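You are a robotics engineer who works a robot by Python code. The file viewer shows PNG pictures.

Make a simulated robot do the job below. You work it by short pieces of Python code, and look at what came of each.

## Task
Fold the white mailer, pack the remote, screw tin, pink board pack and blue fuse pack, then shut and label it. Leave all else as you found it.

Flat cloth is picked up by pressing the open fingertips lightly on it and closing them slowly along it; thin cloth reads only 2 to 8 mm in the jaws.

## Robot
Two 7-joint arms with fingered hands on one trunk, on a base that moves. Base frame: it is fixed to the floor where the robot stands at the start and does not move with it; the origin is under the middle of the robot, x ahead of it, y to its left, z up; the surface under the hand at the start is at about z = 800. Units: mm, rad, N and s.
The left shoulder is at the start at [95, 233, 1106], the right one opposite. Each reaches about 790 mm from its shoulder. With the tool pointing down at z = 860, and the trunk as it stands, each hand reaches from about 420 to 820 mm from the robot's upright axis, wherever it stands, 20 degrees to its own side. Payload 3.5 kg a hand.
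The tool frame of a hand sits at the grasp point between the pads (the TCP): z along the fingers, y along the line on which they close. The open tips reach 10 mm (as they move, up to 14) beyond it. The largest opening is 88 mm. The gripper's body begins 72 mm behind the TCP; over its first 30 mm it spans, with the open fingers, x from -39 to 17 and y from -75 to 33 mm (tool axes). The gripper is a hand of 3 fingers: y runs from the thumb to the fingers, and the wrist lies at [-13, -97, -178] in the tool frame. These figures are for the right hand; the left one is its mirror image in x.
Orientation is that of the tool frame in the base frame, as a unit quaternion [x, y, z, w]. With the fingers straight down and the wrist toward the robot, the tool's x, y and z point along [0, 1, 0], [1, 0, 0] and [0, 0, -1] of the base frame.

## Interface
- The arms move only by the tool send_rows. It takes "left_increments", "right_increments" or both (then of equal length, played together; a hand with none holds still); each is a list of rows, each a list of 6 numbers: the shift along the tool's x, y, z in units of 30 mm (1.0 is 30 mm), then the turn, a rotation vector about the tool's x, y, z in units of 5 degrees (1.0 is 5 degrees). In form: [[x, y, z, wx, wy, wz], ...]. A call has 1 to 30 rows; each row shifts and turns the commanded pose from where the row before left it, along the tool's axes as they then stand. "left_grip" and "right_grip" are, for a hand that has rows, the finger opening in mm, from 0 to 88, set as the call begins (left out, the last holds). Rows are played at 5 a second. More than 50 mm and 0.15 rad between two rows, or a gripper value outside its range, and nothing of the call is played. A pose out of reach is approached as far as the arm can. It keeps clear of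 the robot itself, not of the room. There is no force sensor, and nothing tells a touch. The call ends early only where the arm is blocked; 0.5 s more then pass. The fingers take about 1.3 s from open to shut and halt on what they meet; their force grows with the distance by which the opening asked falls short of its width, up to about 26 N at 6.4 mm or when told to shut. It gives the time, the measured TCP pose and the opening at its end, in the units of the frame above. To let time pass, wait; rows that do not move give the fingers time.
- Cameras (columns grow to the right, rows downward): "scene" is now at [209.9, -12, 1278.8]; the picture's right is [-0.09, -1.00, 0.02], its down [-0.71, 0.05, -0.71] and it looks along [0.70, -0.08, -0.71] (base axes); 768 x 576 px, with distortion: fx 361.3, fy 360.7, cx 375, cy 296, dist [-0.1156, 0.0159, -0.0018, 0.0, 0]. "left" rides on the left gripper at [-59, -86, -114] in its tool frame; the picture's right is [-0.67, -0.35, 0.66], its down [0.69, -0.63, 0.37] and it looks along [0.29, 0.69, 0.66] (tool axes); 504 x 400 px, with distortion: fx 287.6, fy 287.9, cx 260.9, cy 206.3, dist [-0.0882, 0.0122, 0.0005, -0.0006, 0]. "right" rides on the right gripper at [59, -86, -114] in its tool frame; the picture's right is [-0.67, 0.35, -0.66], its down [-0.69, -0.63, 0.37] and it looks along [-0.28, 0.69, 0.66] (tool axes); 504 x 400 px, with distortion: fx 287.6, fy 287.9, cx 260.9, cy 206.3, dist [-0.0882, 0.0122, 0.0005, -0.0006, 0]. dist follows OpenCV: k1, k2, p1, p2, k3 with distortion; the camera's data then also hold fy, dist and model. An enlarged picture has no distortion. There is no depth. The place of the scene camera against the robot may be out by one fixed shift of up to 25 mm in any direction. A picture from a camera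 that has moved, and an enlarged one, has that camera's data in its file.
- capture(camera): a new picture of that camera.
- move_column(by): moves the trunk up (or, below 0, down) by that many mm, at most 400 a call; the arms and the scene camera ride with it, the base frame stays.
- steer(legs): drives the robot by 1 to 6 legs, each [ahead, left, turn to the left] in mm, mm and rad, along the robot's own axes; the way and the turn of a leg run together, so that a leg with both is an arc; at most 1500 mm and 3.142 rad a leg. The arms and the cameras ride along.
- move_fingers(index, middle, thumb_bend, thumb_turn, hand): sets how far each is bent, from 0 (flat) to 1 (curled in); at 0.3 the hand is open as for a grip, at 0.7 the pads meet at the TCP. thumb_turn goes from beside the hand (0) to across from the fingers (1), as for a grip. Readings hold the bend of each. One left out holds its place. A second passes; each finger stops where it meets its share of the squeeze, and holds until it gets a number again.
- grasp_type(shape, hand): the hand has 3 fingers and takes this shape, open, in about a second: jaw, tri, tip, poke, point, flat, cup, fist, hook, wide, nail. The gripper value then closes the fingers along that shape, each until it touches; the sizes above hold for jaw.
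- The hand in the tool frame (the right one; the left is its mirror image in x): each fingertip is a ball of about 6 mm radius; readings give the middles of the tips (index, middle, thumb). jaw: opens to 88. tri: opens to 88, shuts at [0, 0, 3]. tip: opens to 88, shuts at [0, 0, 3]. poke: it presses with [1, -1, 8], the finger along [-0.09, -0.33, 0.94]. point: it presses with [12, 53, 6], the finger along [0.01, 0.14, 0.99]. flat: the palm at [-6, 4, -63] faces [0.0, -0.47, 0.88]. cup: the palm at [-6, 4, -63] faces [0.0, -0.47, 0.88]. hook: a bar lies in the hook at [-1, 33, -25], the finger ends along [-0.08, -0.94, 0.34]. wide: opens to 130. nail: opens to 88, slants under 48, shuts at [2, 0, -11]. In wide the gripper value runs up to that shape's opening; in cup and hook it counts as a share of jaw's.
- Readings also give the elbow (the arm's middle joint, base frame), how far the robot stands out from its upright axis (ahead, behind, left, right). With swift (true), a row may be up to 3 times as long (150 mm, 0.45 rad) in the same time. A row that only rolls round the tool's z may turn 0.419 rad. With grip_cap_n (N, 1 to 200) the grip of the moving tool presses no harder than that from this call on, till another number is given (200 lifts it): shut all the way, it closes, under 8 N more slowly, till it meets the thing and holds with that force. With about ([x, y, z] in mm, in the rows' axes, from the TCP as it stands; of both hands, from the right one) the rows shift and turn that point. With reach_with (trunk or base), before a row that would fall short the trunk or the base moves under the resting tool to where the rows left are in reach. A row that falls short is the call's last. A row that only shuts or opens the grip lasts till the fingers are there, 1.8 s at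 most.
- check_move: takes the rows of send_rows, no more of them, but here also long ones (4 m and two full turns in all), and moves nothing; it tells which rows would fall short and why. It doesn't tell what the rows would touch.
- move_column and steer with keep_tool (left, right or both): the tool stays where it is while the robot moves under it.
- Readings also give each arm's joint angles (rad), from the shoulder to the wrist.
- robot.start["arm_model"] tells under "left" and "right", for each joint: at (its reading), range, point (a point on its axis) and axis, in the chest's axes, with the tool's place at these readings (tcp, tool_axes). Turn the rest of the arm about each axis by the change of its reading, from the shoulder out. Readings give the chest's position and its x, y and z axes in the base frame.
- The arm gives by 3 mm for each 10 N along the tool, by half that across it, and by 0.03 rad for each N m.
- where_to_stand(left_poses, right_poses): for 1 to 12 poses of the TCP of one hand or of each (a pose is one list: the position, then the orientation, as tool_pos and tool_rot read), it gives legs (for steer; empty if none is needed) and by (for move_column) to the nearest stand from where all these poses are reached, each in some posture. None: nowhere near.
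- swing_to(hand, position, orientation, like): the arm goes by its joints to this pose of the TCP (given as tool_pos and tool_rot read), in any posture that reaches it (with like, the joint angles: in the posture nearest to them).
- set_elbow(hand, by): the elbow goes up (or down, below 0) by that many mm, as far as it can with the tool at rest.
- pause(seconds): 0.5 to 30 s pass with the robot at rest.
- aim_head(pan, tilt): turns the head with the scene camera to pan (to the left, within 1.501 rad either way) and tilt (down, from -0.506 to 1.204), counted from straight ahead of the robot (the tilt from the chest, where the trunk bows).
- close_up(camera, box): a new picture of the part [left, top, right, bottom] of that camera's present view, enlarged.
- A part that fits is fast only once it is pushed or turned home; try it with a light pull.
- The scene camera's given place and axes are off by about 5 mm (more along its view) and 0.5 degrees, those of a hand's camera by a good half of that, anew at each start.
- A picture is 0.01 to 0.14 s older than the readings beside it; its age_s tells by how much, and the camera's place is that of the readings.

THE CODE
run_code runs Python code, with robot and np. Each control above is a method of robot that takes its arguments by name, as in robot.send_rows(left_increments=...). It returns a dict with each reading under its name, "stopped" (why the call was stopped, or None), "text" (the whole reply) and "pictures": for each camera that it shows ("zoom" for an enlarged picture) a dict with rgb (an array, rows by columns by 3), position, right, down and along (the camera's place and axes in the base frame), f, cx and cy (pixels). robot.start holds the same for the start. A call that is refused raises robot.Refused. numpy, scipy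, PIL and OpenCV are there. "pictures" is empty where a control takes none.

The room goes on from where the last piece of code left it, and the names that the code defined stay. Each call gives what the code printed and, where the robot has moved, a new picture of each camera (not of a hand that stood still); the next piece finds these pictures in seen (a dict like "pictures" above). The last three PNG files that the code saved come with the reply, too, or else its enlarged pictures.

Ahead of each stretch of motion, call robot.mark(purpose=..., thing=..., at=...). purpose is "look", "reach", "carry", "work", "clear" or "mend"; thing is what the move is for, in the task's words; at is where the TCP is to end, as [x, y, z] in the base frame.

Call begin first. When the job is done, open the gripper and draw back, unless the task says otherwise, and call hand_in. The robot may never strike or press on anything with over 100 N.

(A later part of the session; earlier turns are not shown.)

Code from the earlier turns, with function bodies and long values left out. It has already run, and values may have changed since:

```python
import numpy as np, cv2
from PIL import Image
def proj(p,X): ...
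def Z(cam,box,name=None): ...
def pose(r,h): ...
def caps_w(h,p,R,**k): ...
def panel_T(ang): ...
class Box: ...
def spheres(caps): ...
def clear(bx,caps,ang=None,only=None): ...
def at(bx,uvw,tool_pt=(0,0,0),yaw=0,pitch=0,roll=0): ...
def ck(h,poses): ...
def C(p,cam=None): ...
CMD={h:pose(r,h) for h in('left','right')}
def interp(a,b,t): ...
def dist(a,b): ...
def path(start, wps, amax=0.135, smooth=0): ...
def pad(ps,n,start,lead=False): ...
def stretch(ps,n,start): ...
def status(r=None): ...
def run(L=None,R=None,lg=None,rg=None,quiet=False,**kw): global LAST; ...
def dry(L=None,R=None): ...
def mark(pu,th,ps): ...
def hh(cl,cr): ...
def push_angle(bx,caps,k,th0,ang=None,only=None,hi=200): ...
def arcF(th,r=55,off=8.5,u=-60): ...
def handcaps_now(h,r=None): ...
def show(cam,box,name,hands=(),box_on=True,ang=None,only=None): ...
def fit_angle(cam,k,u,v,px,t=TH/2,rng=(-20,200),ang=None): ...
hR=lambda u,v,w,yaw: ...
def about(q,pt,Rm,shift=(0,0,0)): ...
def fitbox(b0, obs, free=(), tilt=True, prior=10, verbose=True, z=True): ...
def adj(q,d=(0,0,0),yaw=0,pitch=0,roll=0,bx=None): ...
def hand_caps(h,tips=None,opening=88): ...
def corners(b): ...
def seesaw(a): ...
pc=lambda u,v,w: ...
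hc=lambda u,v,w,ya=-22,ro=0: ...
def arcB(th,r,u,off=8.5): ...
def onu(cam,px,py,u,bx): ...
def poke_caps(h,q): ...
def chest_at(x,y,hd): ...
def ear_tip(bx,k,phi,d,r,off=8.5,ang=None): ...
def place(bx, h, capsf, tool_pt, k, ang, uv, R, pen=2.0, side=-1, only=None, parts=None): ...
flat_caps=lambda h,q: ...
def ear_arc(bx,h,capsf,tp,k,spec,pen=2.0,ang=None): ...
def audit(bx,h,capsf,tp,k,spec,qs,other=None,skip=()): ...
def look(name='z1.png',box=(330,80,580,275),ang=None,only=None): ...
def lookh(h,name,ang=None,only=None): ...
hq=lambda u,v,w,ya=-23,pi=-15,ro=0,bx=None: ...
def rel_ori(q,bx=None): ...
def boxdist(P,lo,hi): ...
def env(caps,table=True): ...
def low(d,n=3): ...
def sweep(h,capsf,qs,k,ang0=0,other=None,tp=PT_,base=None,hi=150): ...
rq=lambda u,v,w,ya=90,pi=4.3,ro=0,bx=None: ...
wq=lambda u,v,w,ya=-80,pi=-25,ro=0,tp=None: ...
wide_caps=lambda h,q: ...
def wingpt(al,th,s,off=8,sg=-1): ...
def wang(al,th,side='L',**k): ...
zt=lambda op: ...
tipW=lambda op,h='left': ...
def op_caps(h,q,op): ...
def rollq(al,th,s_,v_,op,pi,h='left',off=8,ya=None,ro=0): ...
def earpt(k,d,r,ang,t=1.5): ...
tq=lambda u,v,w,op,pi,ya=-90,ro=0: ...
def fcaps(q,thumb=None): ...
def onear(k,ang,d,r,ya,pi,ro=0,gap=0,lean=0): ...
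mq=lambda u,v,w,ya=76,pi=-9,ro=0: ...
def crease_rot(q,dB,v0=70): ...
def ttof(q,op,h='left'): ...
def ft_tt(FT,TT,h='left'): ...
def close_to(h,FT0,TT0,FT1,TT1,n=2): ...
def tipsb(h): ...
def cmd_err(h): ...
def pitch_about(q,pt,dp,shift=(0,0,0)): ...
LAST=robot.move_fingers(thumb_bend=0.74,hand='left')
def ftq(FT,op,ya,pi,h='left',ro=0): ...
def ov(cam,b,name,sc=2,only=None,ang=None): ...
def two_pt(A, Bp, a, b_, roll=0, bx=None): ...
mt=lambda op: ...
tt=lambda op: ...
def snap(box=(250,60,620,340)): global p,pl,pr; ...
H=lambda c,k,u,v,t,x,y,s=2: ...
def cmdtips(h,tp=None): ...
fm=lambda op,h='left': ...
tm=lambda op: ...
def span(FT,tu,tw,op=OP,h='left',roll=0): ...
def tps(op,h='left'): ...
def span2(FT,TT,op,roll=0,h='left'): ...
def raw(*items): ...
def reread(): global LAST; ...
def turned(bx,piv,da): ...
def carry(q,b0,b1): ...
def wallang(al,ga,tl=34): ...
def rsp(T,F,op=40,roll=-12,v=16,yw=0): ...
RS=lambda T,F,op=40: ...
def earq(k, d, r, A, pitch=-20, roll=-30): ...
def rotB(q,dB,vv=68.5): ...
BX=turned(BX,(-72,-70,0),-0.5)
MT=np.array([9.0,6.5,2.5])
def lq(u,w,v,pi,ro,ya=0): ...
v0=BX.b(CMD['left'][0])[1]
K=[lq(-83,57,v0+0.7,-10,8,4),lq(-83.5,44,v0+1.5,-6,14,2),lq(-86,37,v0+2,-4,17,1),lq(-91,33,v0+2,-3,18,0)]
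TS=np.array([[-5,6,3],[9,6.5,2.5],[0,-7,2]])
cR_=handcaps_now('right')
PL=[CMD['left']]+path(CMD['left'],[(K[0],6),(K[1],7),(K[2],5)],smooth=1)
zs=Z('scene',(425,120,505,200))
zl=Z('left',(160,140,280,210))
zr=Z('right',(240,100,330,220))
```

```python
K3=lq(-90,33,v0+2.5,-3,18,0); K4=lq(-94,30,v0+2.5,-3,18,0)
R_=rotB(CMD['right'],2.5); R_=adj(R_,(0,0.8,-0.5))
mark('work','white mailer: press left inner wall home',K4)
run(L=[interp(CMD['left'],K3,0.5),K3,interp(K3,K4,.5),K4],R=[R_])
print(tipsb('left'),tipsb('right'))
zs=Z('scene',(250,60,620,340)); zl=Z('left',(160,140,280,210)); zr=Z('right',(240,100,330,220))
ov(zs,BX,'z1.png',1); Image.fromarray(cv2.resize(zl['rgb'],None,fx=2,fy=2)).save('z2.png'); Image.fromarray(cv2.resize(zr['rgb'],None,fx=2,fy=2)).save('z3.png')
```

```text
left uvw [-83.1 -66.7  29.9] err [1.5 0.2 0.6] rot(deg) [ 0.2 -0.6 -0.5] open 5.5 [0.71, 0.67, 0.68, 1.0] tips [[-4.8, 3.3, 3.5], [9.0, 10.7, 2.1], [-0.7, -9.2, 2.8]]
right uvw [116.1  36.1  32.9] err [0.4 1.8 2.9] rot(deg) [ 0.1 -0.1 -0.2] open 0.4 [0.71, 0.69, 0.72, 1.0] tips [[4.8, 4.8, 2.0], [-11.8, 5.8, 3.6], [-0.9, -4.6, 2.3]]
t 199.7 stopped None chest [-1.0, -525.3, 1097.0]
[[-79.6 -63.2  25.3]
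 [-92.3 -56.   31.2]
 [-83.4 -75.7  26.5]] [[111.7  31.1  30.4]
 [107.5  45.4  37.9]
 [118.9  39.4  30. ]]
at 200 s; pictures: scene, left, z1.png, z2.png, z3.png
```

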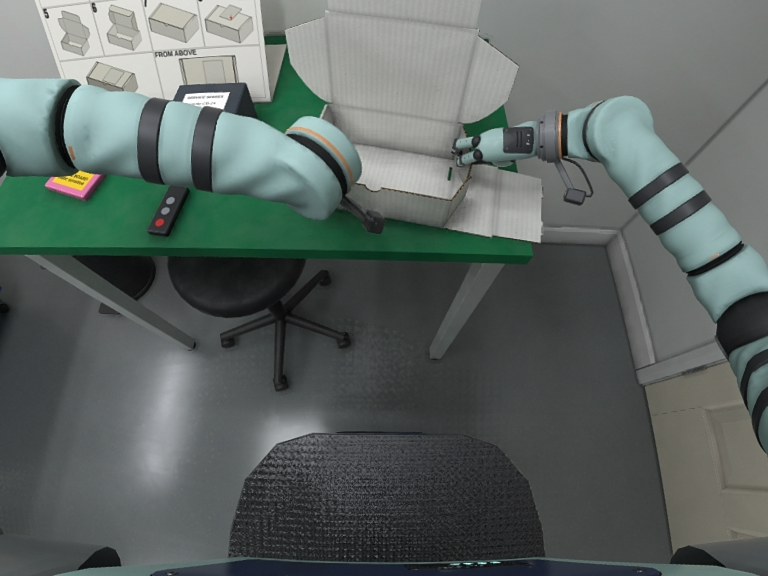

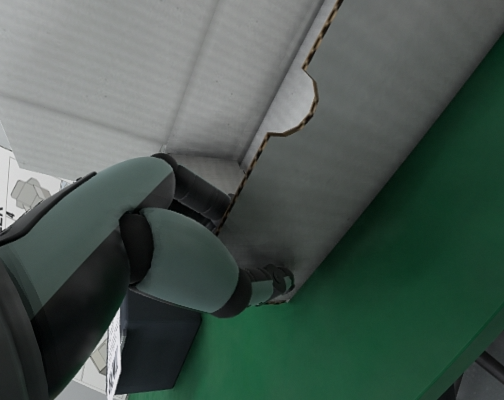

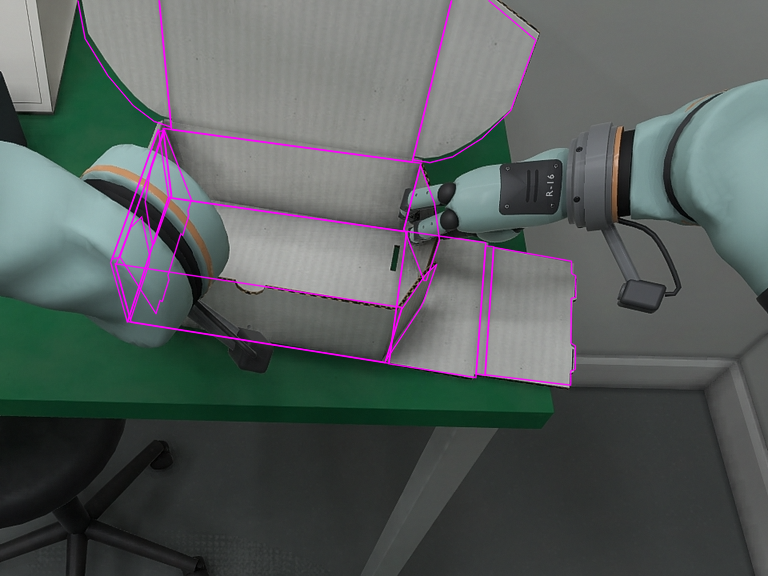

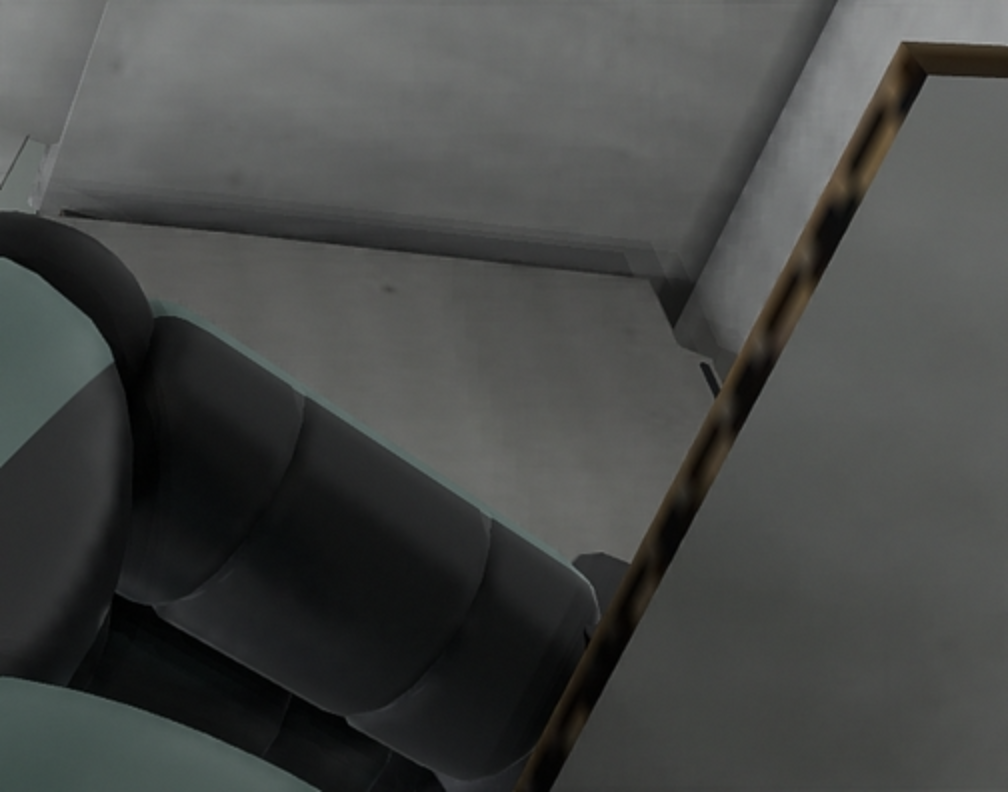

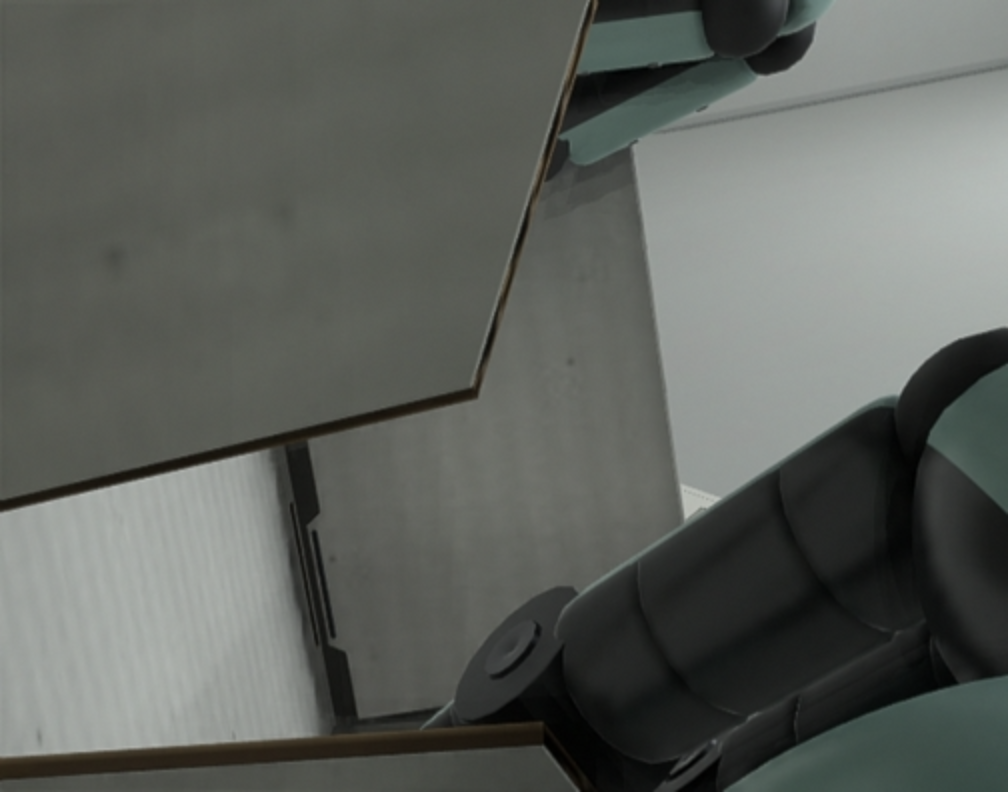

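```python
BX=Box(BX.w(-2,0,0),BX.hd); BX.ang=wallang(90,262,55); BX.ang.update(F=87,B=86)
print(BX.ang)
cL_=handcaps_now('left')
res=[]
for v in (10,20,30,40):
  for ya in (82,90,98):
    for pi in (-25,-15,-5):
      for ro in (-20,-12,-4):
        q=at(BX,(-104.5,v,42),(0,0,0),ya,pi,ro); c=caps_w('right',*q,tips=tps(24,'right'))
        a=low(clear(BX,c,only=['lid','tuck','dL','dR','B']),1)[0]; h_=hh(cL_,c)
        sh=np.array([59,-756,1106.]); wr=q[0]+q[1]@[-13,-97,-178]
        res.append((min(a[1],h_[0]),v,ya,pi,ro,a,h_,round(np.linalg.norm(wr-sh))))
for r_ in sorted(res,key=lambda x:-x[0])[:25]: print(r_)
```

```text
{'oL': 90, 'tL': 55, 'iL': 117, 'F': 87, 'B': 86}
(28.7, 30, 98, -15, -20, ('lid', 29.6, 'wrist'), (28.7, 'mid', 'palm'), 529)
(28.3, 30, 98, -5, -20, ('B', 31.3, 'thumbtip'), (28.3, 'mid', 'thenar'), 536)
(26.9, 20, 82, -25, -4, ('lid', 31.1, 'wrist'), (26.9, 'idx', 'thenar'), 522)
(26.6, 30, 82, -25, -12, ('B', 26.6, 'midtip'), (26.9, 'idx', 'thenar'), 513)
(26.0, 30, 90, -5, -12, ('lid', 26.2, 'wrist'), (26.0, 'palm', 'cam'), 545)
(25.9, 20, 82, -15, -4, ('lid', 29.8, 'wrist'), (25.9, 'palm', 'cam'), 530)
(25.6, 30, 98, -25, -20, ('lid', 25.6, 'wrist'), (28.0, 'mid', 'palm'), 527)
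(25.1, 30, 90, -15, -12, ('lid', 25.1, 'wrist'), (34.3, 'mid', 'thenar'), 534)
(24.7, 20, 90, -15, -12, ('lid', 35.0, 'wrist'), (24.7, 'mid', 'thenar'), 526)
(24.3, 10, 90, -15, -4, ('lid', 24.8, 'wrist'), (24.3, 'mid', 'thenar'), 538)
(24.3, 20, 98, -5, -12, ('lid', 24.3, 'wrist'), (28.8, 'mid', 'thenar'), 548)
(23.9, 20, 90, -25, -12, ('lid', 33.6, 'wrist'), (23.9, 'idx', 'thenar'), 521)
(23.7, 30, 90, -15, -20, ('B', 29.1, 'midtip'), (23.7, 'mid', 'thenar'), 516)
(23.6, 30, 90, -25, -12, ('lid', 23.6, 'wrist'), (33.7, 'idx', 'thenar'), 529)
(23.4, 10, 90, -25, -4, ('lid', 23.4, 'wrist'), (23.8, 'idx', 'thenar'), 532)
(23.4, 10, 90, -5, -4, ('lid', 26.0, 'wrist'), (23.4, 'mid', 'thenar'), 548)
(23.3, 20, 90, -5, -12, ('lid', 36.2, 'wrist'), (23.3, 'palm', 'cam'), 537)
(23.0, 30, 90, -25, -20, ('B', 28.9, 'midtip'), (23.0, 'idx', 'thenar'), 511)
(21.3, 40, 98, -5, -20, ('B', 21.3, 'thumbtip'), (36.9, 'palm', 'cam'), 544)
(21.1, 30, 82, -25, -4, ('lid', 21.1, 'wrist'), (36.9, 'idx', 'thenar'), 531)
(20.9, 10, 98, -15, -12, ('lid', 30.0, 'wrist'), (20.9, 'mid', 'thenar'), 533)
(20.8, 40, 90, -5, -20, ('B', 20.8, 'midtip'), (21.0, 'palm', 'cam'), 535)
(20.7, 40, 90, -15, -20, ('B', 20.7, 'midtip'), (30.6, 'palm', 'cam'), 524)
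(20.3, 40, 90, -25, -20, ('B', 20.3, 'midtip'), (32.8, 'idx', 'thenar'), 519)
(20.0, 10, 98, -25, -12, ('lid', 25.9, 'wrist'), (20.0, 'mid', 'palm'), 530)
at 200 s; pictures: none, as the robot has not moved
```

```python
R_=adj(rotB(CMD['right'],4),(1,1.2,-1))
K5=adj(CMD['left'],(-3,1,-1.5))
mark('work','white mailer: back wall upright, inner wall against the ears',K5)
run(L=[CMD['left'],interp(CMD['left'],K5,.5),K5],R=[interp(CMD['right'],R_,.6),R_])
run(L=[K5],grip_cap_n=200)
print(tipsb('left'),tipsb('right'))
zs=Z('scene',(425,120,505,200)); zl=Z('left',(160,140,280,210)); zr=Z('right',(170,60,330,240))
raw((zs,1),(zl,2),(zr,2))
for Bq in (90,88,86,84):
    A={**BX.ang,'B':Bq}; Ts=panel_T(A); f=lambda k,u,v:BX.w(Ts[k][0]@[u,v,1.5]+Ts[k][1])
    print(Bq,[proj(zs,f(*x))[0].round() for x in (('B',105,138),('eBR',170,120),('eFR',170,-120),('base',102,51),('F',105,-138))])
```

```text
left uvw [-83.3 -66.3  29.8] err [ 2.4 -0.4  2. ] rot(deg) [ 0.2 -0.6 -0.5] open 5.5 [0.71, 0.68, 0.68, 1.0] tips [[-4.8, 3.3, 3.5], [9.0, 10.7, 2.1], [-0.7, -9.2, 2.8]]
right uvw [120.9  36.3  31.3] err [2.3 2.6 4.7] rot(deg) [ 0.2 -0.  -0.8] open 0.4 [0.71, 0.69, 0.72, 1.0] tips [[4.8, 4.8, 2.0], [-9.0, 6.1, 4.9], [-0.9, -4.6, 2.3]]
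t 200.5 stopped None chest [0.7, -524.5, 1095.6]
left uvw [-81.9 -66.3  26.4] err [ 3.7 -0.4 -1.4] rot(deg) [ 0.1 -0.3 -0.3] open 4.8 [0.71, 0.71, 0.68, 1.0] tips [[-4.8, 3.3, 3.5], [8.5, 4.8, 0.3], [-0.1, -6.0, 1.3]]
right uvw [120.6  36.   31.3] err [2.  2.4 4.7] rot(deg) [ 0.1  0.1 -0.7] open 0.4 [0.71, 0.69, 0.72, 1.0] tips [[4.8, 4.8, 2.0], [-8.3, 6.1, 4.0], [-0.9, -4.6, 2.3]]
t 201.1 stopped None chest [0.9, -524.1, 1095.5]
[[-78.4 -62.7  21.8]
 [-90.1 -61.6  29. ]
 [-82.3 -72.2  24.8]] [[116.2  31.2  28.5]
 [112.3  42.3  34.8]
 [123.5  39.5  28.7]]
90 [array([354.,  63.]), array([626., 170.]), array([590., 686.]), array([273., 353.]), array([285., 583.])]
88 [array([355.,  56.]), array([626., 164.]), array([590., 686.]), array([273., 353.]), array([285., 583.])]
86 [array([356.,  49.]), array([627., 159.]), array([590., 686.]), array([273., 353.]), array([285., 583.])]
84 [array([357.,  42.]), array([627., 154.]), array([590., 686.]), array([273., 353.]), array([285., 583.])]
at 201 s; pictures: scene, right, left, z1.png, z2.png, z3.png
```

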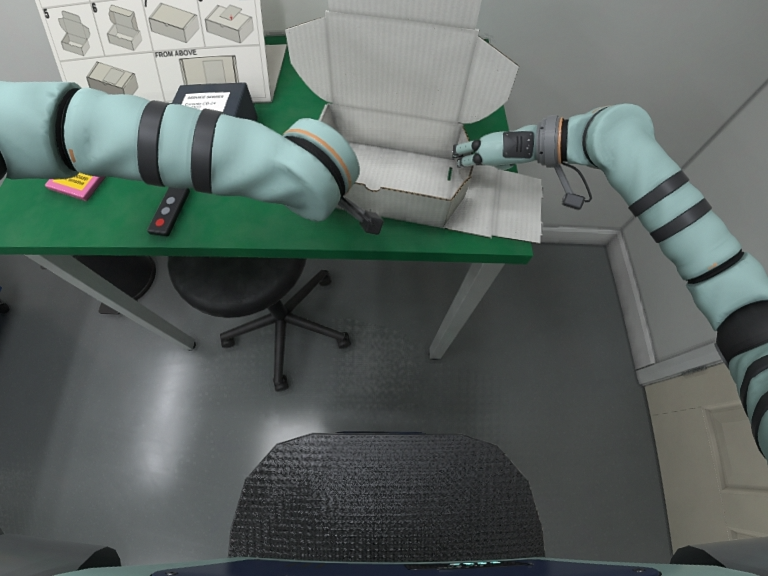

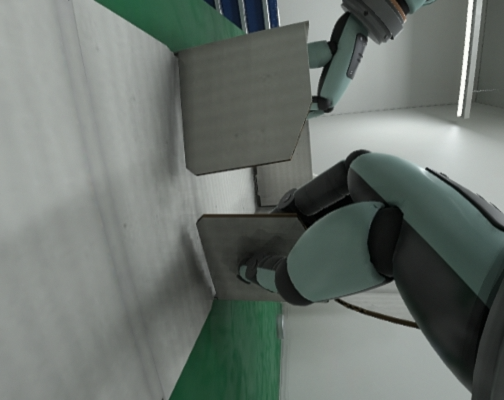

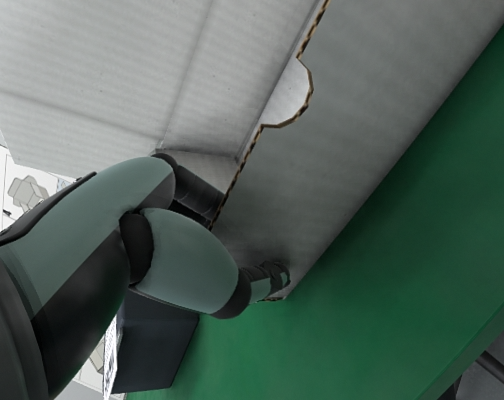

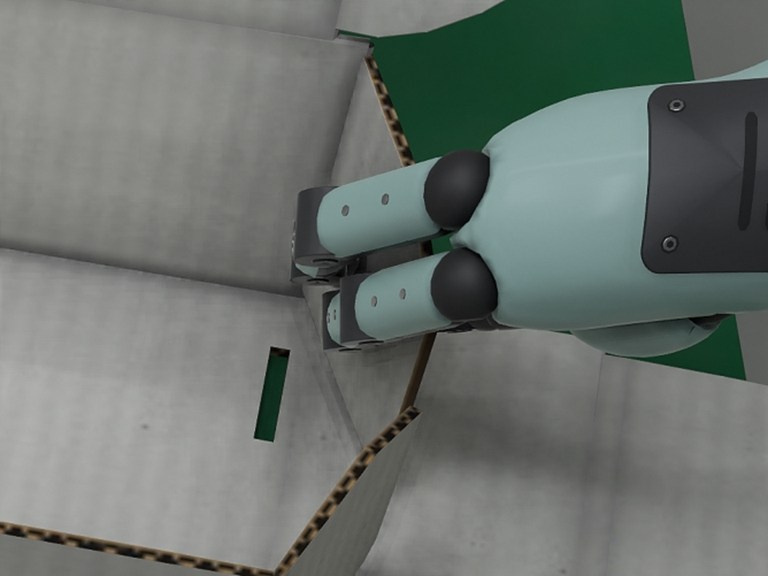

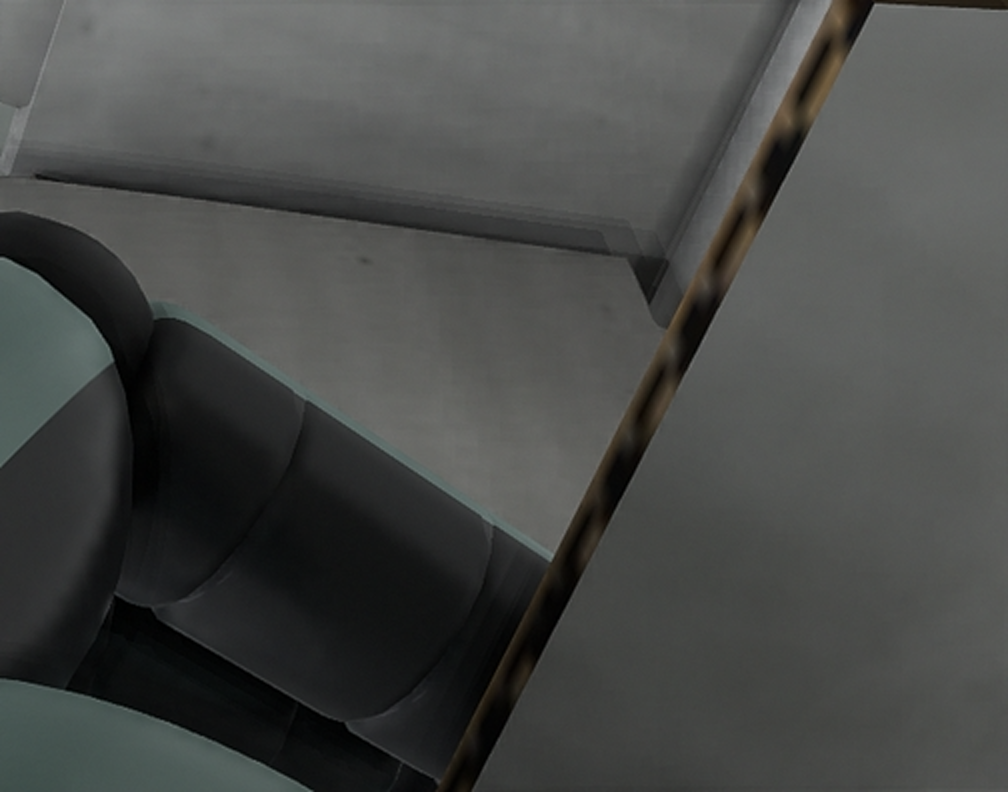

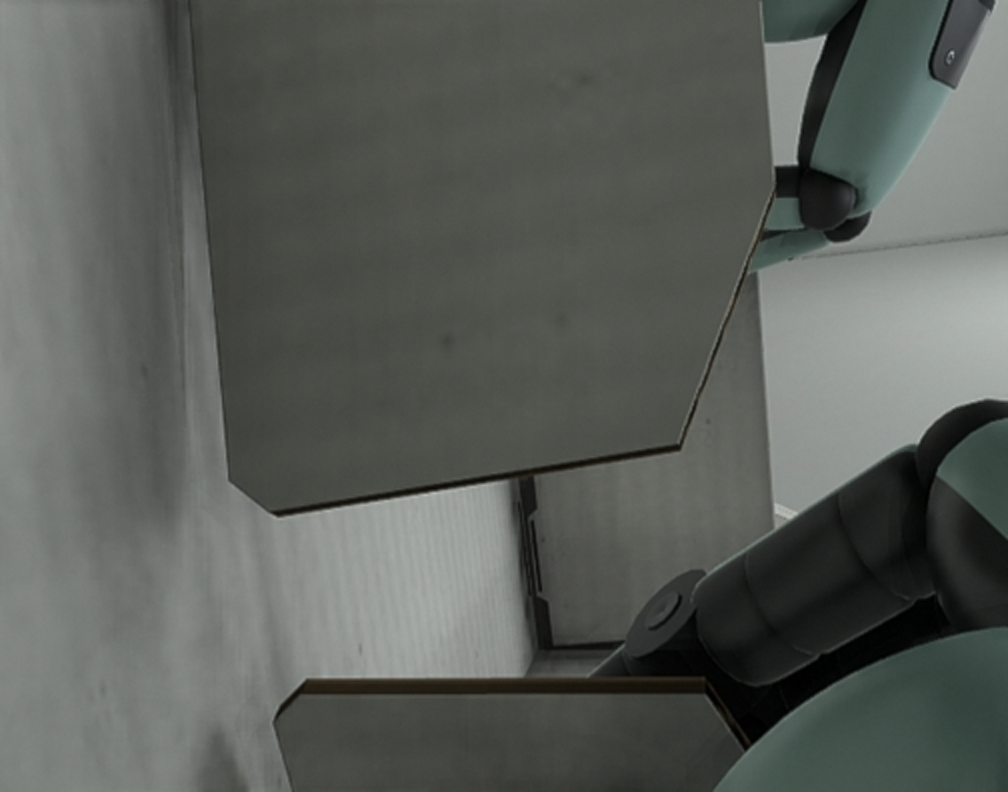

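```python
BX.ang.update(eBR=68,eFR=68,lid=-3,dR=22,oR=0,eFL=90,eBL=90)
G1=at(BX,(-103,24,48),(0,0,0),90,-13,-12); G0=adj(G1,(0,-8,50))
R0=CMD['right']; R1=adj(R0,(-3,-12,66)); R2=adj(interp(R1,G0,0.45),(0,0,6))
PR=[adj(R0,(0,0,3))]+path(adj(R0,(0,0,3)),[(R1,24),(R2,42),(adj(G0,(12,0,4)),42),(G0,20),(G1,16)],smooth=1)
cL_=handcaps_now('left')
for a,b_ in zip(PR[:-1],PR[1:]):
    o=[]
    for t in (.5,1):
        q=interp(a,b_,t); c=caps_w('right',*q,tips=tps(30,'right')); o.append((low(clear(BX,c),1),hh(cL_,c)[0]))
    print(BX.b(q[0]),o)
dry(R=PR)
```

```text
[117.6  29.4  52. ] [([('eBR', 7.9, 'thumbtip')], 149.6), ([('eBR', 6.3, 'thumbtip')], 147.3)]
[114.7  25.2  73.5] [([('eBR', 4.0, 'thumbtip')], 144.8), ([('eBR', 1.7, 'thumbtip')], 143.1)]
[100.4  22.1  89.3] [([('eBR', 1.6, 'thumbtip')], 136.3), ([('eBR', 8.7, 'thumbtip')], 130.1)]
[68.5 20.4 96.6] [([('eBR', 17.8, 'thumb')], 115.4), ([('eBR', 30.4, 'thumb')], 101.6)]
[28.8 19.4 99.5] [([('dR', 34.3, 'wrist')], 84.8), ([('dR', 34.4, 'wrist')], 69.9)]
[-11.1  18.3 101.1] [([('dR', 40.2, 'wrist')], 57.0), ([('lid', 45.8, 'midtip')], 47.4)]
[-51.   17.1 101.6] [([('lid', 45.5, 'midtip')], 41.8), ([('iL', 32.9, 'idxtip')], 39.4)]
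[-83.9  16.5  99.7] [([('iL', 22.0, 'idxtip')], 40.7), ([('tL', 17.2, 'idxtip')], 43.3)]
[-100.    17.2   91.5] [([('tL', 15.4, 'idxtip')], 41.2), ([('iL', 16.1, 'thumbtip')], 35.8)]
[-103.    19.2   78. ] [([('tL', 12.2, 'idxtip')], 35.9), ([('oL', 9.9, 'idxtip')], 36.5)]
[-103.    21.6   63. ] [([('oL', 7.8, 'midtip')], 34.7), ([('oL', 7.6, 'midtip')], 32.3)]
[-103.   24.   48.] [([('iL', 7.0, 'thumbtip')], 30.9), ([('iL', 5.9, 'thumbtip')], 30.3)]
13 rows; ['every row is in reach']
at 201 s; pictures: scene
```

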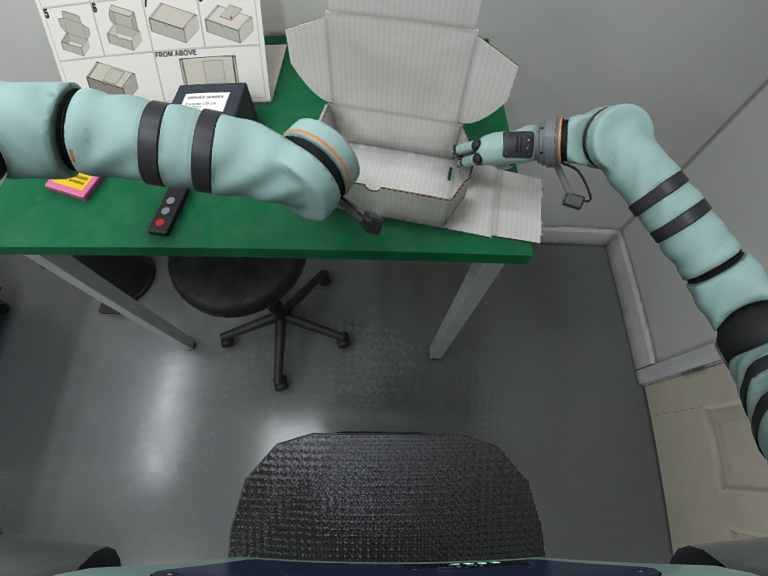

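```python
R1=adj(R0,(4,-10,74)); R2=adj(interp(R1,G0,0.45),(0,0,5))
PR=[R0]+path(R0,[(R1,24),(R2,42),(adj(G0,(12,0,4)),42),(G0,20),(G1,16)],smooth=1)
print(min(clear(BX,caps_w('right',*interp(a,b_,t),tips=tps(30,'right')),only=['eBR'])['eBR'] for a,b_ in zip(PR[:-1],PR[1:]) for t in (0,.33,.66)))
mark('reach','white mailer: left side wall',G1)
run(R=PR,rg=30)
print(tipsb('right'))
snap()
```

```text
(7.2, 'thumbtip')
left uvw [-85.1 -65.3  27.2] err [ 0.6  0.6 -0.6] rot(deg) [ 0.2 -0.4 -0.2] open 2.3 [0.71, 0.71, 0.68, 1.0] tips [[-4.8, 3.3, 3.5], [8.9, 5.7, 1.9], [-0.1, -6.0, 1.3]]
right uvw [-103.9   28.    48.2] err [-0.9  4.   0.2] rot(deg) [-0.1 -0.2 -0.3] open 28.2 [0.56, 0.56, 0.58, 1.0] tips [[5.5, 21.0, 3.4], [-10.1, 20.9, 2.9], [0.4, -21.5, 2.8]]
t 205.3 stopped None chest [1.4, -523.4, 1096.1]
[[-125.4   23.4   48.5]
 [-124.4   38.5   52.1]
 [ -83.6   28.    40.7]]
at 205 s; pictures: scene, right, z1.png, z2.png, z3.png
```

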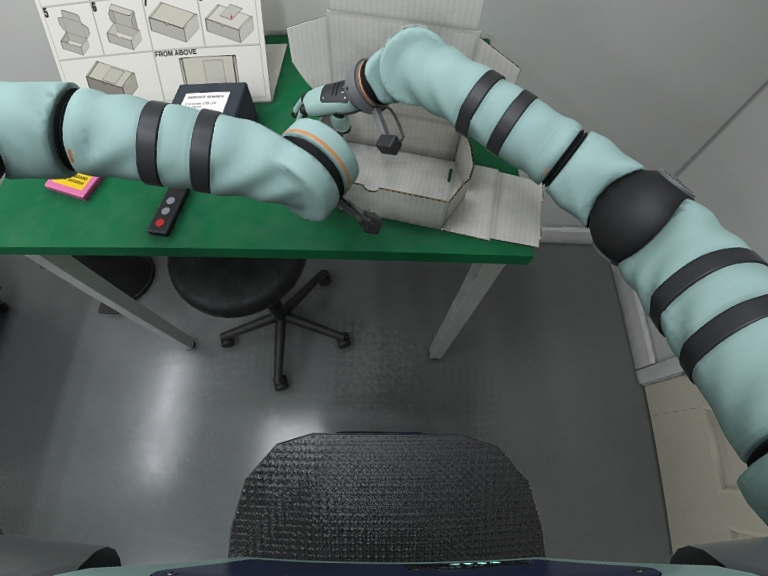

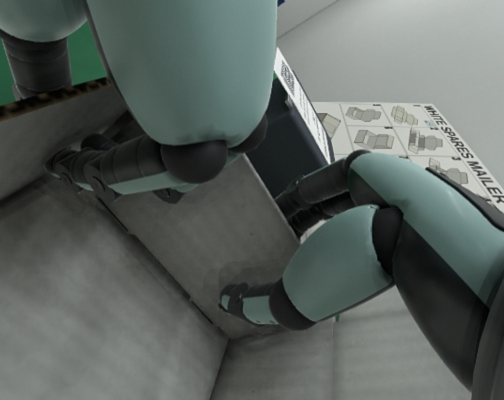

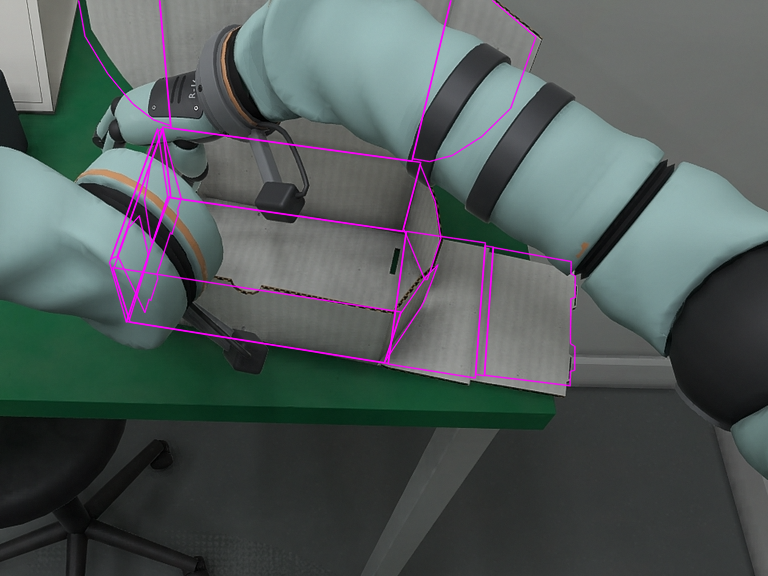

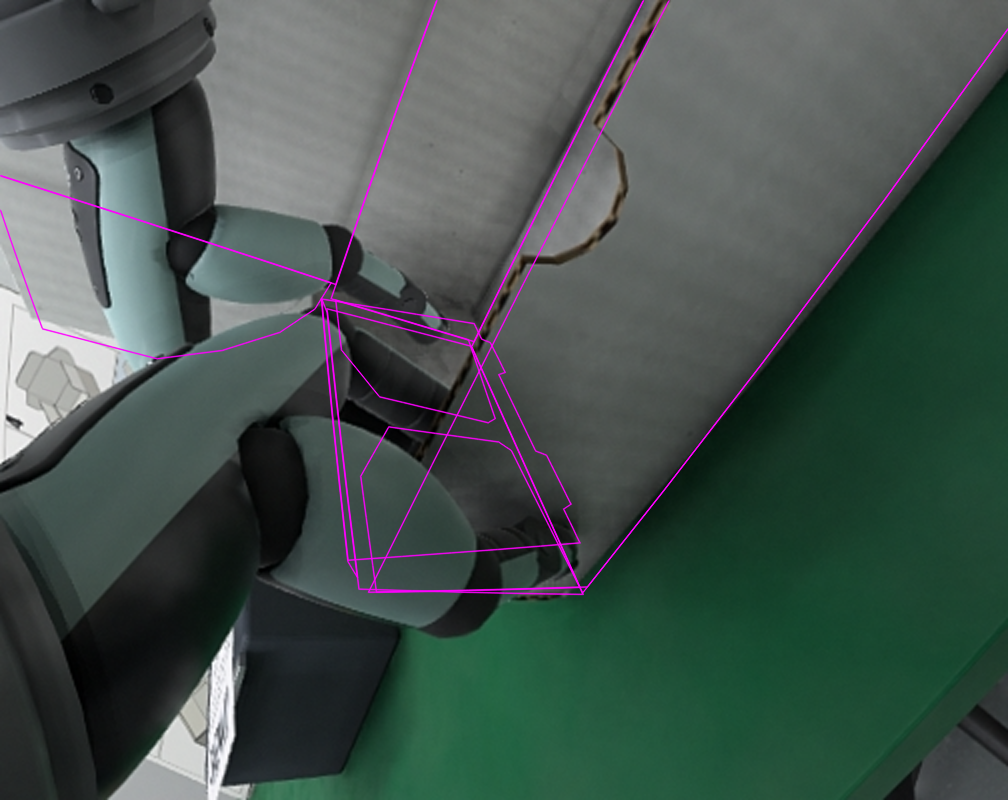

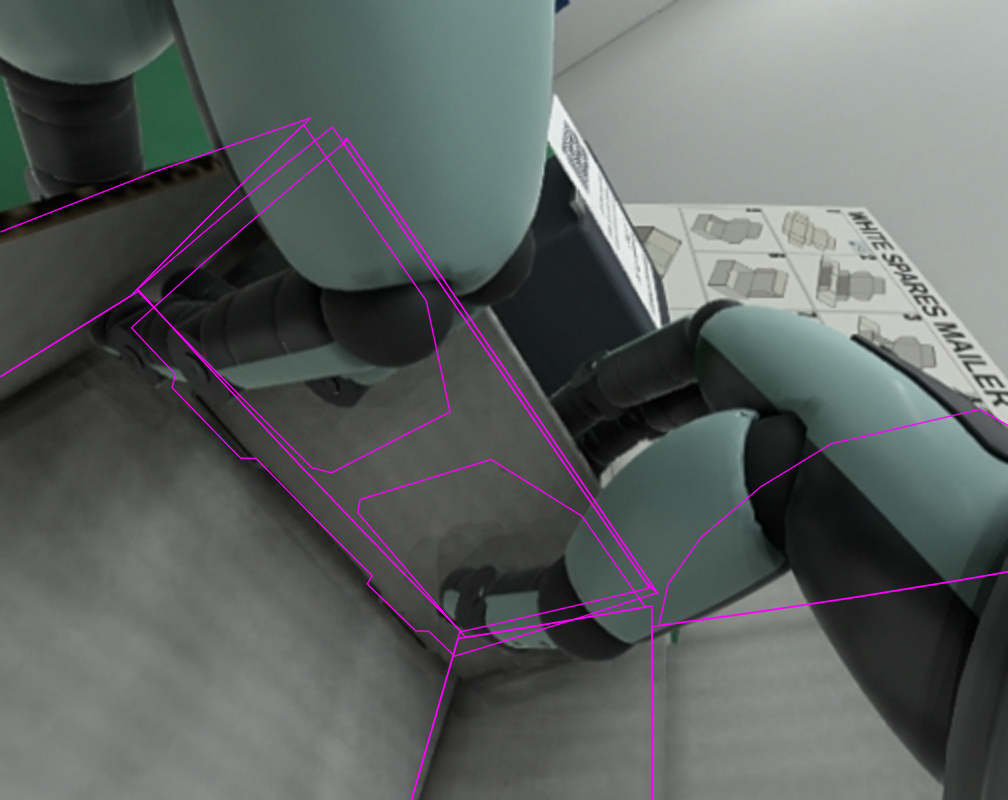

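```python
G2=adj(CMD['right'],(-1.5,-2,0))
mark('work','white mailer: press left inner wall home',adj(G2,(0,0,-10)))
run(R=[G2,G2,G2],rg=0)
print(tipsb('right'))
zr=Z('right',(60,130,260,350),'z1.png'); zs=Z('scene',(425,120,505,200),'z2.png')
```

```text
left uvw [-85.7 -65.   26.9] err [ 0.   0.9 -0.9] rot(deg) [ 0.1 -0.5 -0.4] open 2.5 [0.71, 0.71, 0.68, 1.0] tips [[-4.8, 3.3, 3.5], [9.1, 5.2, 0.9], [-0.1, -6.0, 1.3]]
right uvw [-106.3   23.8   47.3] err [-1.8  1.8 -0.7] rot(deg) [ 0.  -0.2 -0.4] open 5.0 [0.69, 0.69, 0.65, 1.0] tips [[5.0, 6.7, 2.7], [-10.9, 6.6, 3.6], [0.1, -10.9, 1.8]]
t 207.1 stopped None chest [2.6, -522.2, 1096.9]
[[-113.7   19.5   45.2]
 [-113.    35.2   47.5]
 [ -96.1   24.    43.1]]
at 207 s; pictures: scene, right, z1.png, z2.png
```

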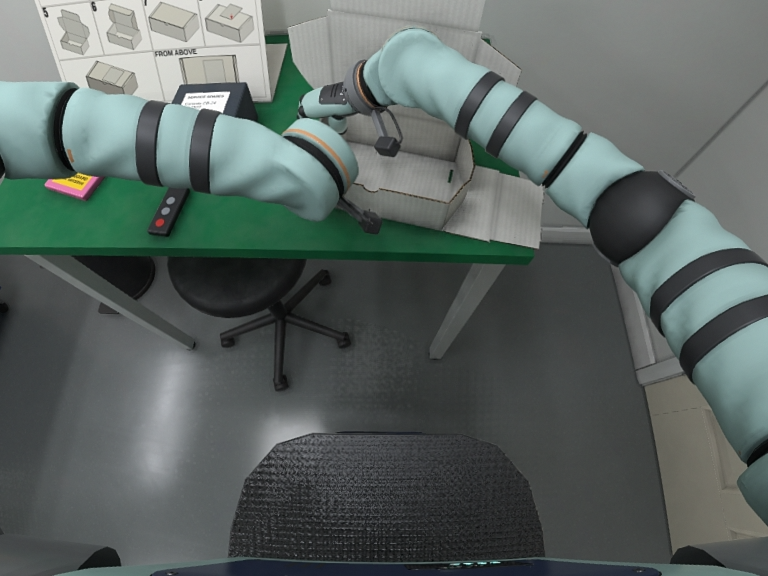

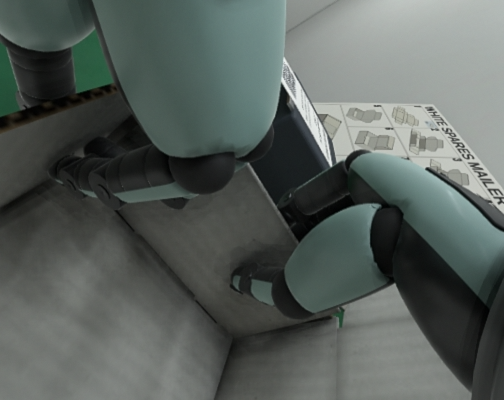

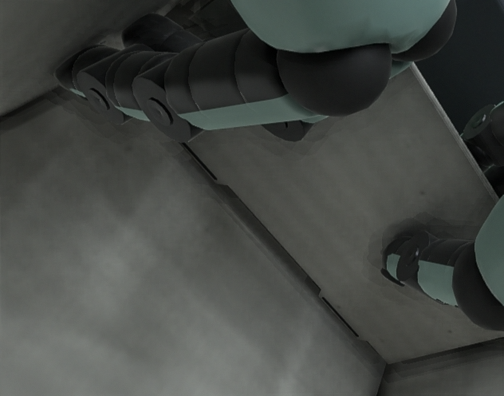

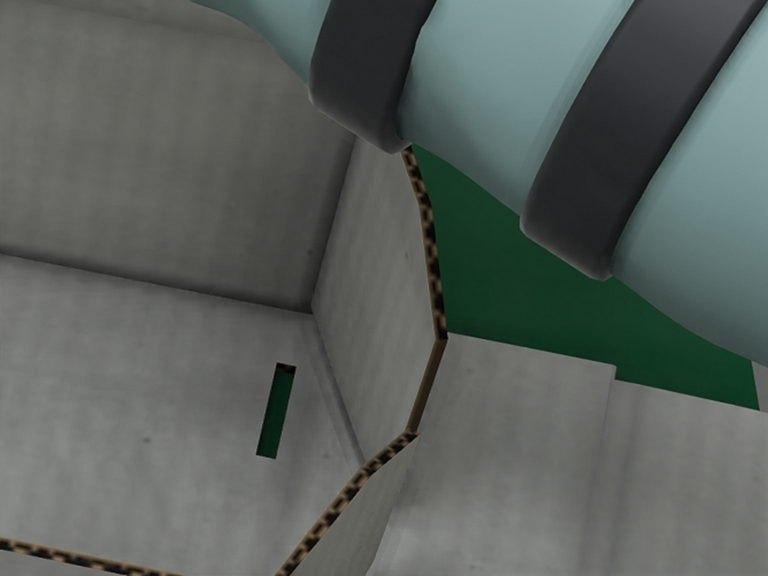

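```python
G3=adj(G2,(0,0,-11))
run(R=path(G2,[(G3,4)]))
print(tipsb('right')); print(LAST['text'][:400])
zr=Z('right',(60,130,260,350),'z1.png'); zr2=Z('right',(170,270,250,350),'z2.png')
```

```text
left uvw [-85.6 -65.2  27.2] err [ 0.   0.7 -0.6] rot(deg) [ 0.4 -0.4 -0.1] open 2.2 [0.71, 0.71, 0.68, 1.0] tips [[-4.8, 3.3, 3.5], [9.1, 5.2, 0.9], [-1.5, -6.7, 1.1]]
right uvw [-104.1   26.2   45. ] err [0.4 4.2 8. ] rot(deg) [ 0.3  0.4 -0.5] open 4.9 [0.69, 0.69, 0.65, 1.0] tips [[5.0, 6.7, 2.7], [-7.9, 7.7, 2.5], [0.2, -10.2, 2.1]]
t 208.0 stopped None chest [-0.3, -523.8, 1096.9]
[[-111.5   21.9   42.9]
 [-111.8   34.5   46. ]
 [ -94.7   26.4   40.6]]
time: 208.0
left_tool_pos: [498.3, -433.1, 828.2]
left_tool_rot: [0.762, 0.629, 0.137, -0.074]
left_opening: 2.2
left_shape: wide
left_bend: [0.71, 0.71, 0.68, 1.0]
left_fingertips: [[-4.8, 3.3, 3.5], [9.1, 5.2, 0.9], [-1.5, -6.7, 1.1]]
left_joint angles: [1.627, 0.798, -1.606, 1.965, 1.182, -1.698, 1.963]
left_elbow: [348.3, -186.1, 1095.0]
right_tool_pos: [591.5, -433.0, 846.0]
right_tool_rot: [
at 208 s; pictures: scene, z1.png, z2.png
```

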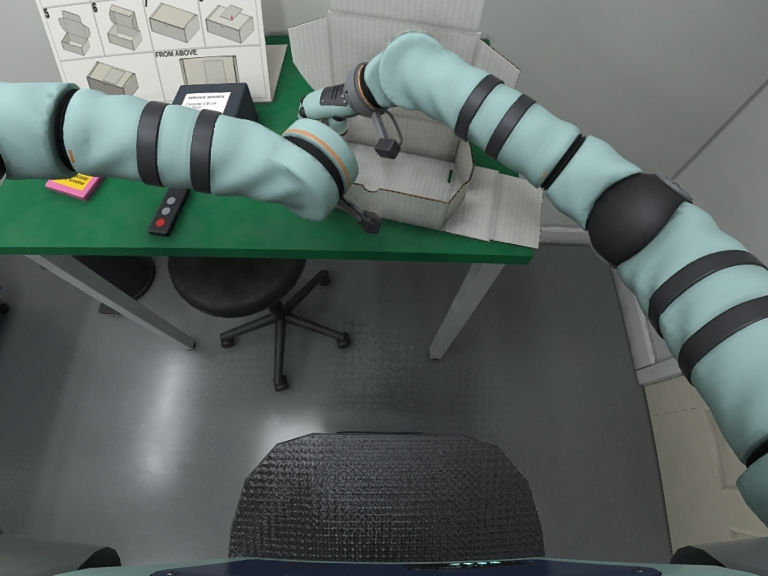

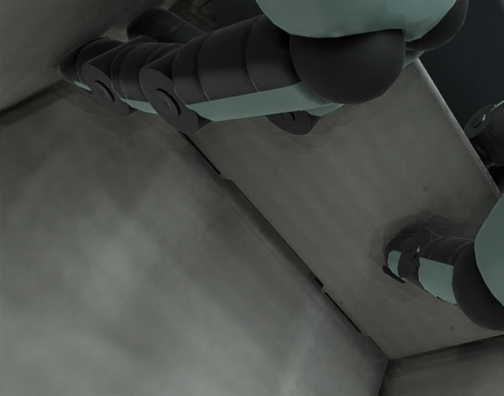

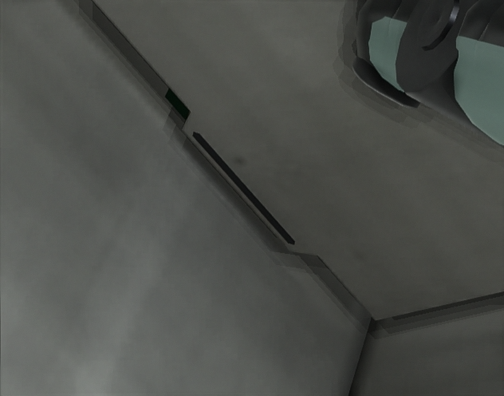

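```python
Gc=pose(LAST,'right'); print(BX.b(Gc[0]),rel_ori(Gc))
cL_=handcaps_now('left')
T6=np.array([[5,9,3],[-9,9,3],[0,-11,2]])
for w_,pi in ((28,-13),(28,-8),(24,-8),(24,-4),(20,-4)):
    q=at(BX,(-105,26,w_),(0,0,0),90,pi,-10); c=caps_w('right',*q,tips=T6); A=wallang(90,269,55)
    P,r_,n_=spheres(c); cc=[x for x in c if not x[0].endswith('tip')]
    top=np.array([BX.w(-106,v_,75) for v_ in range(-66,67,3)]); d=np.linalg.norm(P[:,None]-top[None],axis=2).min(1)-r_-3; i=d.argmin()
    print(w_,pi,(round(d[i],1),n_[i]),low(clear(BX,c,A,only=['lid','tuck','dL','B','base']),2),hh(cL_,c),ck('right',[q])[:30])
```

```text
[-104.1   26.2   45. ] [ 89.6 -13.4 -12.3]
28 -13 (np.float64(5.0), 'idx') [('base', 14.1, 'thumbtip'), ('lid', 27.4, 'wrist')] (30.3, 'mid', 'thenar') every row is in reach
28 -8 (np.float64(8.4), 'palm') [('base', 15.0, 'thumbtip'), ('lid', 28.4, 'wrist')] (29.7, 'mid', 'thenar') every row is in reach
24 -8 (np.float64(4.6), 'palm') [('base', 11.0, 'thumbtip'), ('lid', 27.9, 'wrist')] (29.1, 'mid', 'thenar') every row is in reach
24 -4 (np.float64(6.1), 'palm') [('base', 11.8, 'thumbtip'), ('lid', 28.7, 'wrist')] (25.2, 'palm', 'cam') every row is in reach
20 -4 (np.float64(2.6), 'palm') [('base', 7.8, 'thumbtip'), ('lid', 28.2, 'wrist')] (24.3, 'palm', 'cam') every row is in reach
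at 208 s; pictures: scene
```

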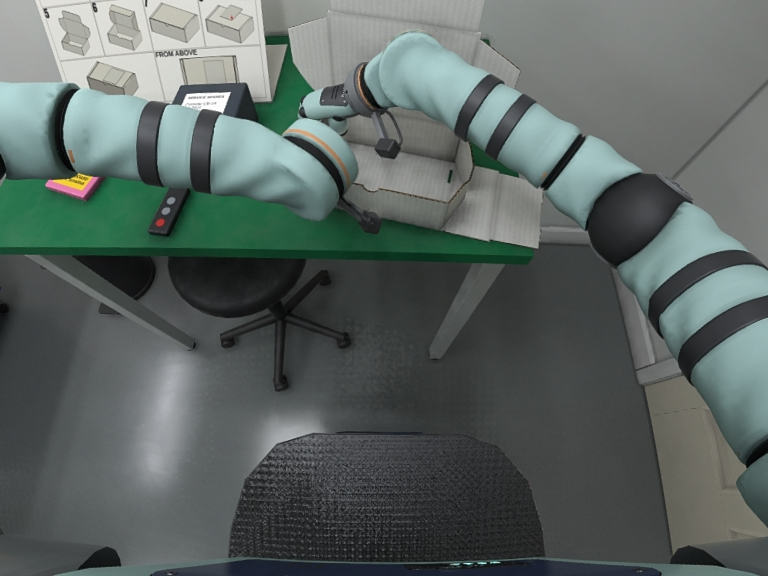

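```python
G4=at(BX,(-104.3,22.5,25),(0,0,0),90,-8,-10)
mark('work','white mailer: press left inner wall home',G4)
run(R=[adj(G2,(0,0,-3))]+path(adj(G2,(0,0,-3)),[(G4,7)]),grip_cap_n=4)
print(tipsb('right'))
G5=adj(G4,(0,0,1.5))
run(R=[G5,G5],grip_cap_n=200)
print(tipsb('right'))
zr=Z('right',(40,100,260,350),'z1.png')
```

```text
left uvw [-85.7 -64.7  26.8] err [-0.1  1.2 -1. ] rot(deg) [ 0.2 -0.1  0. ] open 2.5 [0.71, 0.71, 0.68, 1.0] tips [[-4.8, 3.3, 3.5], [8.0, 6.7, 1.2], [-0.4, -5.8, 1.4]]
right uvw [-104.9   26.1   30.9] err [-0.6  3.6  5.9] rot(deg) [-0.1  0.1 -0.4] open 7.8 [0.67, 0.68, 0.65, 1.0] tips [[4.2, 7.9, 4.5], [-9.9, 9.3, 3.3], [0.6, -12.6, 2.6]]
t 209.5 stopped None chest [1.6, -523.6, 1095.3]
[[-113.5   22.8   26.9]
 [-114.3   36.5   30.7]
 [ -92.8   25.9   26.5]]
left uvw [-85.8 -64.7  26.8] err [-0.2  1.2 -1. ] rot(deg) [ 0.2 -0.1  0. ] open 1.9 [0.71, 0.71, 0.68, 1.0] tips [[-4.8, 3.3, 3.5], [8.0, 6.7, 1.2], [-0.4, -5.8, 1.4]]
right uvw [-104.8   26.    30.9] err [-0.5  3.5  4.4] rot(deg) [ 0.  -0.  -0.5] open 5.0 [0.69, 0.7, 0.66, 1.0] tips [[4.9, 7.2, 3.7], [-8.7, 6.9, 2.1], [-0.3, -8.8, 1.4]]
t 210.2 stopped None chest [3.3, -523.5, 1096.2]
[[-112.6   21.9   27.4]
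 [-111.7   35.    31.3]
 [ -96.3   26.5   28.4]]
at 210 s; pictures: scene, right, z1.png
```

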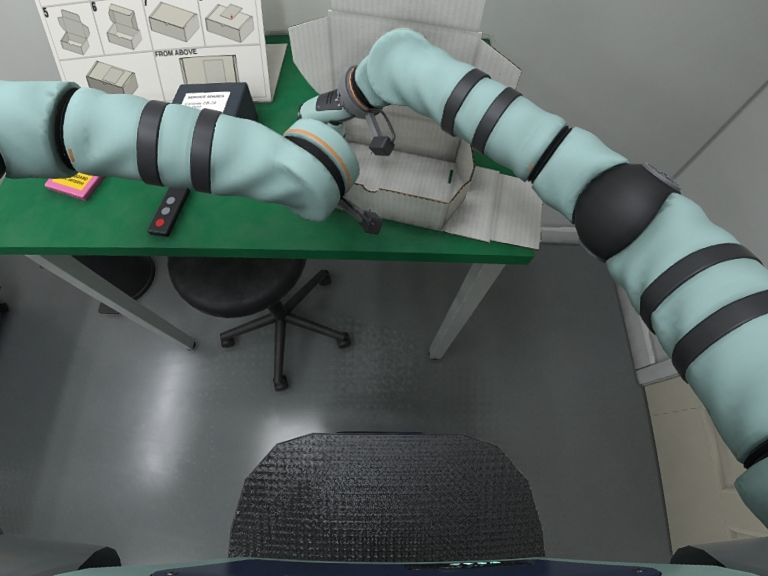

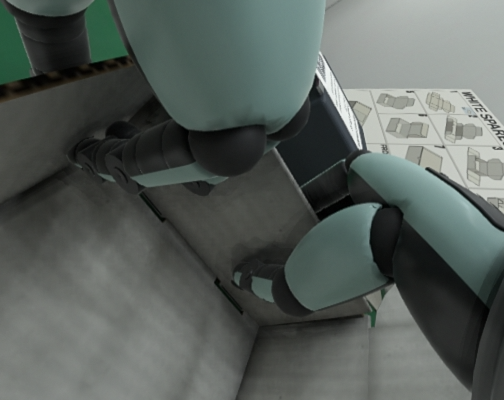

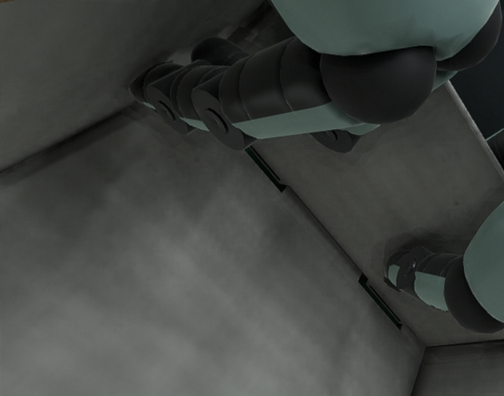

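```python
def Zb(cam,box,name,g=0.6,sc=2):
    z=Z(cam,box); im=np.clip((z['rgb'].astype(float)/255)**g*300,0,255).astype(np.uint8); Image.fromarray(cv2.resize(im,None,fx=sc,fy=sc,interpolation=cv2.INTER_CUBIC)).save(name); return z
Zb('right',(195,262,275,335),'z1.png'); Zb('right',(115,170,195,243),'z2.png'); Zb('right',(320,270,400,345),'z3.png')
```

```text
at 210 s; pictures: z1.png, z2.png, z3.png
```

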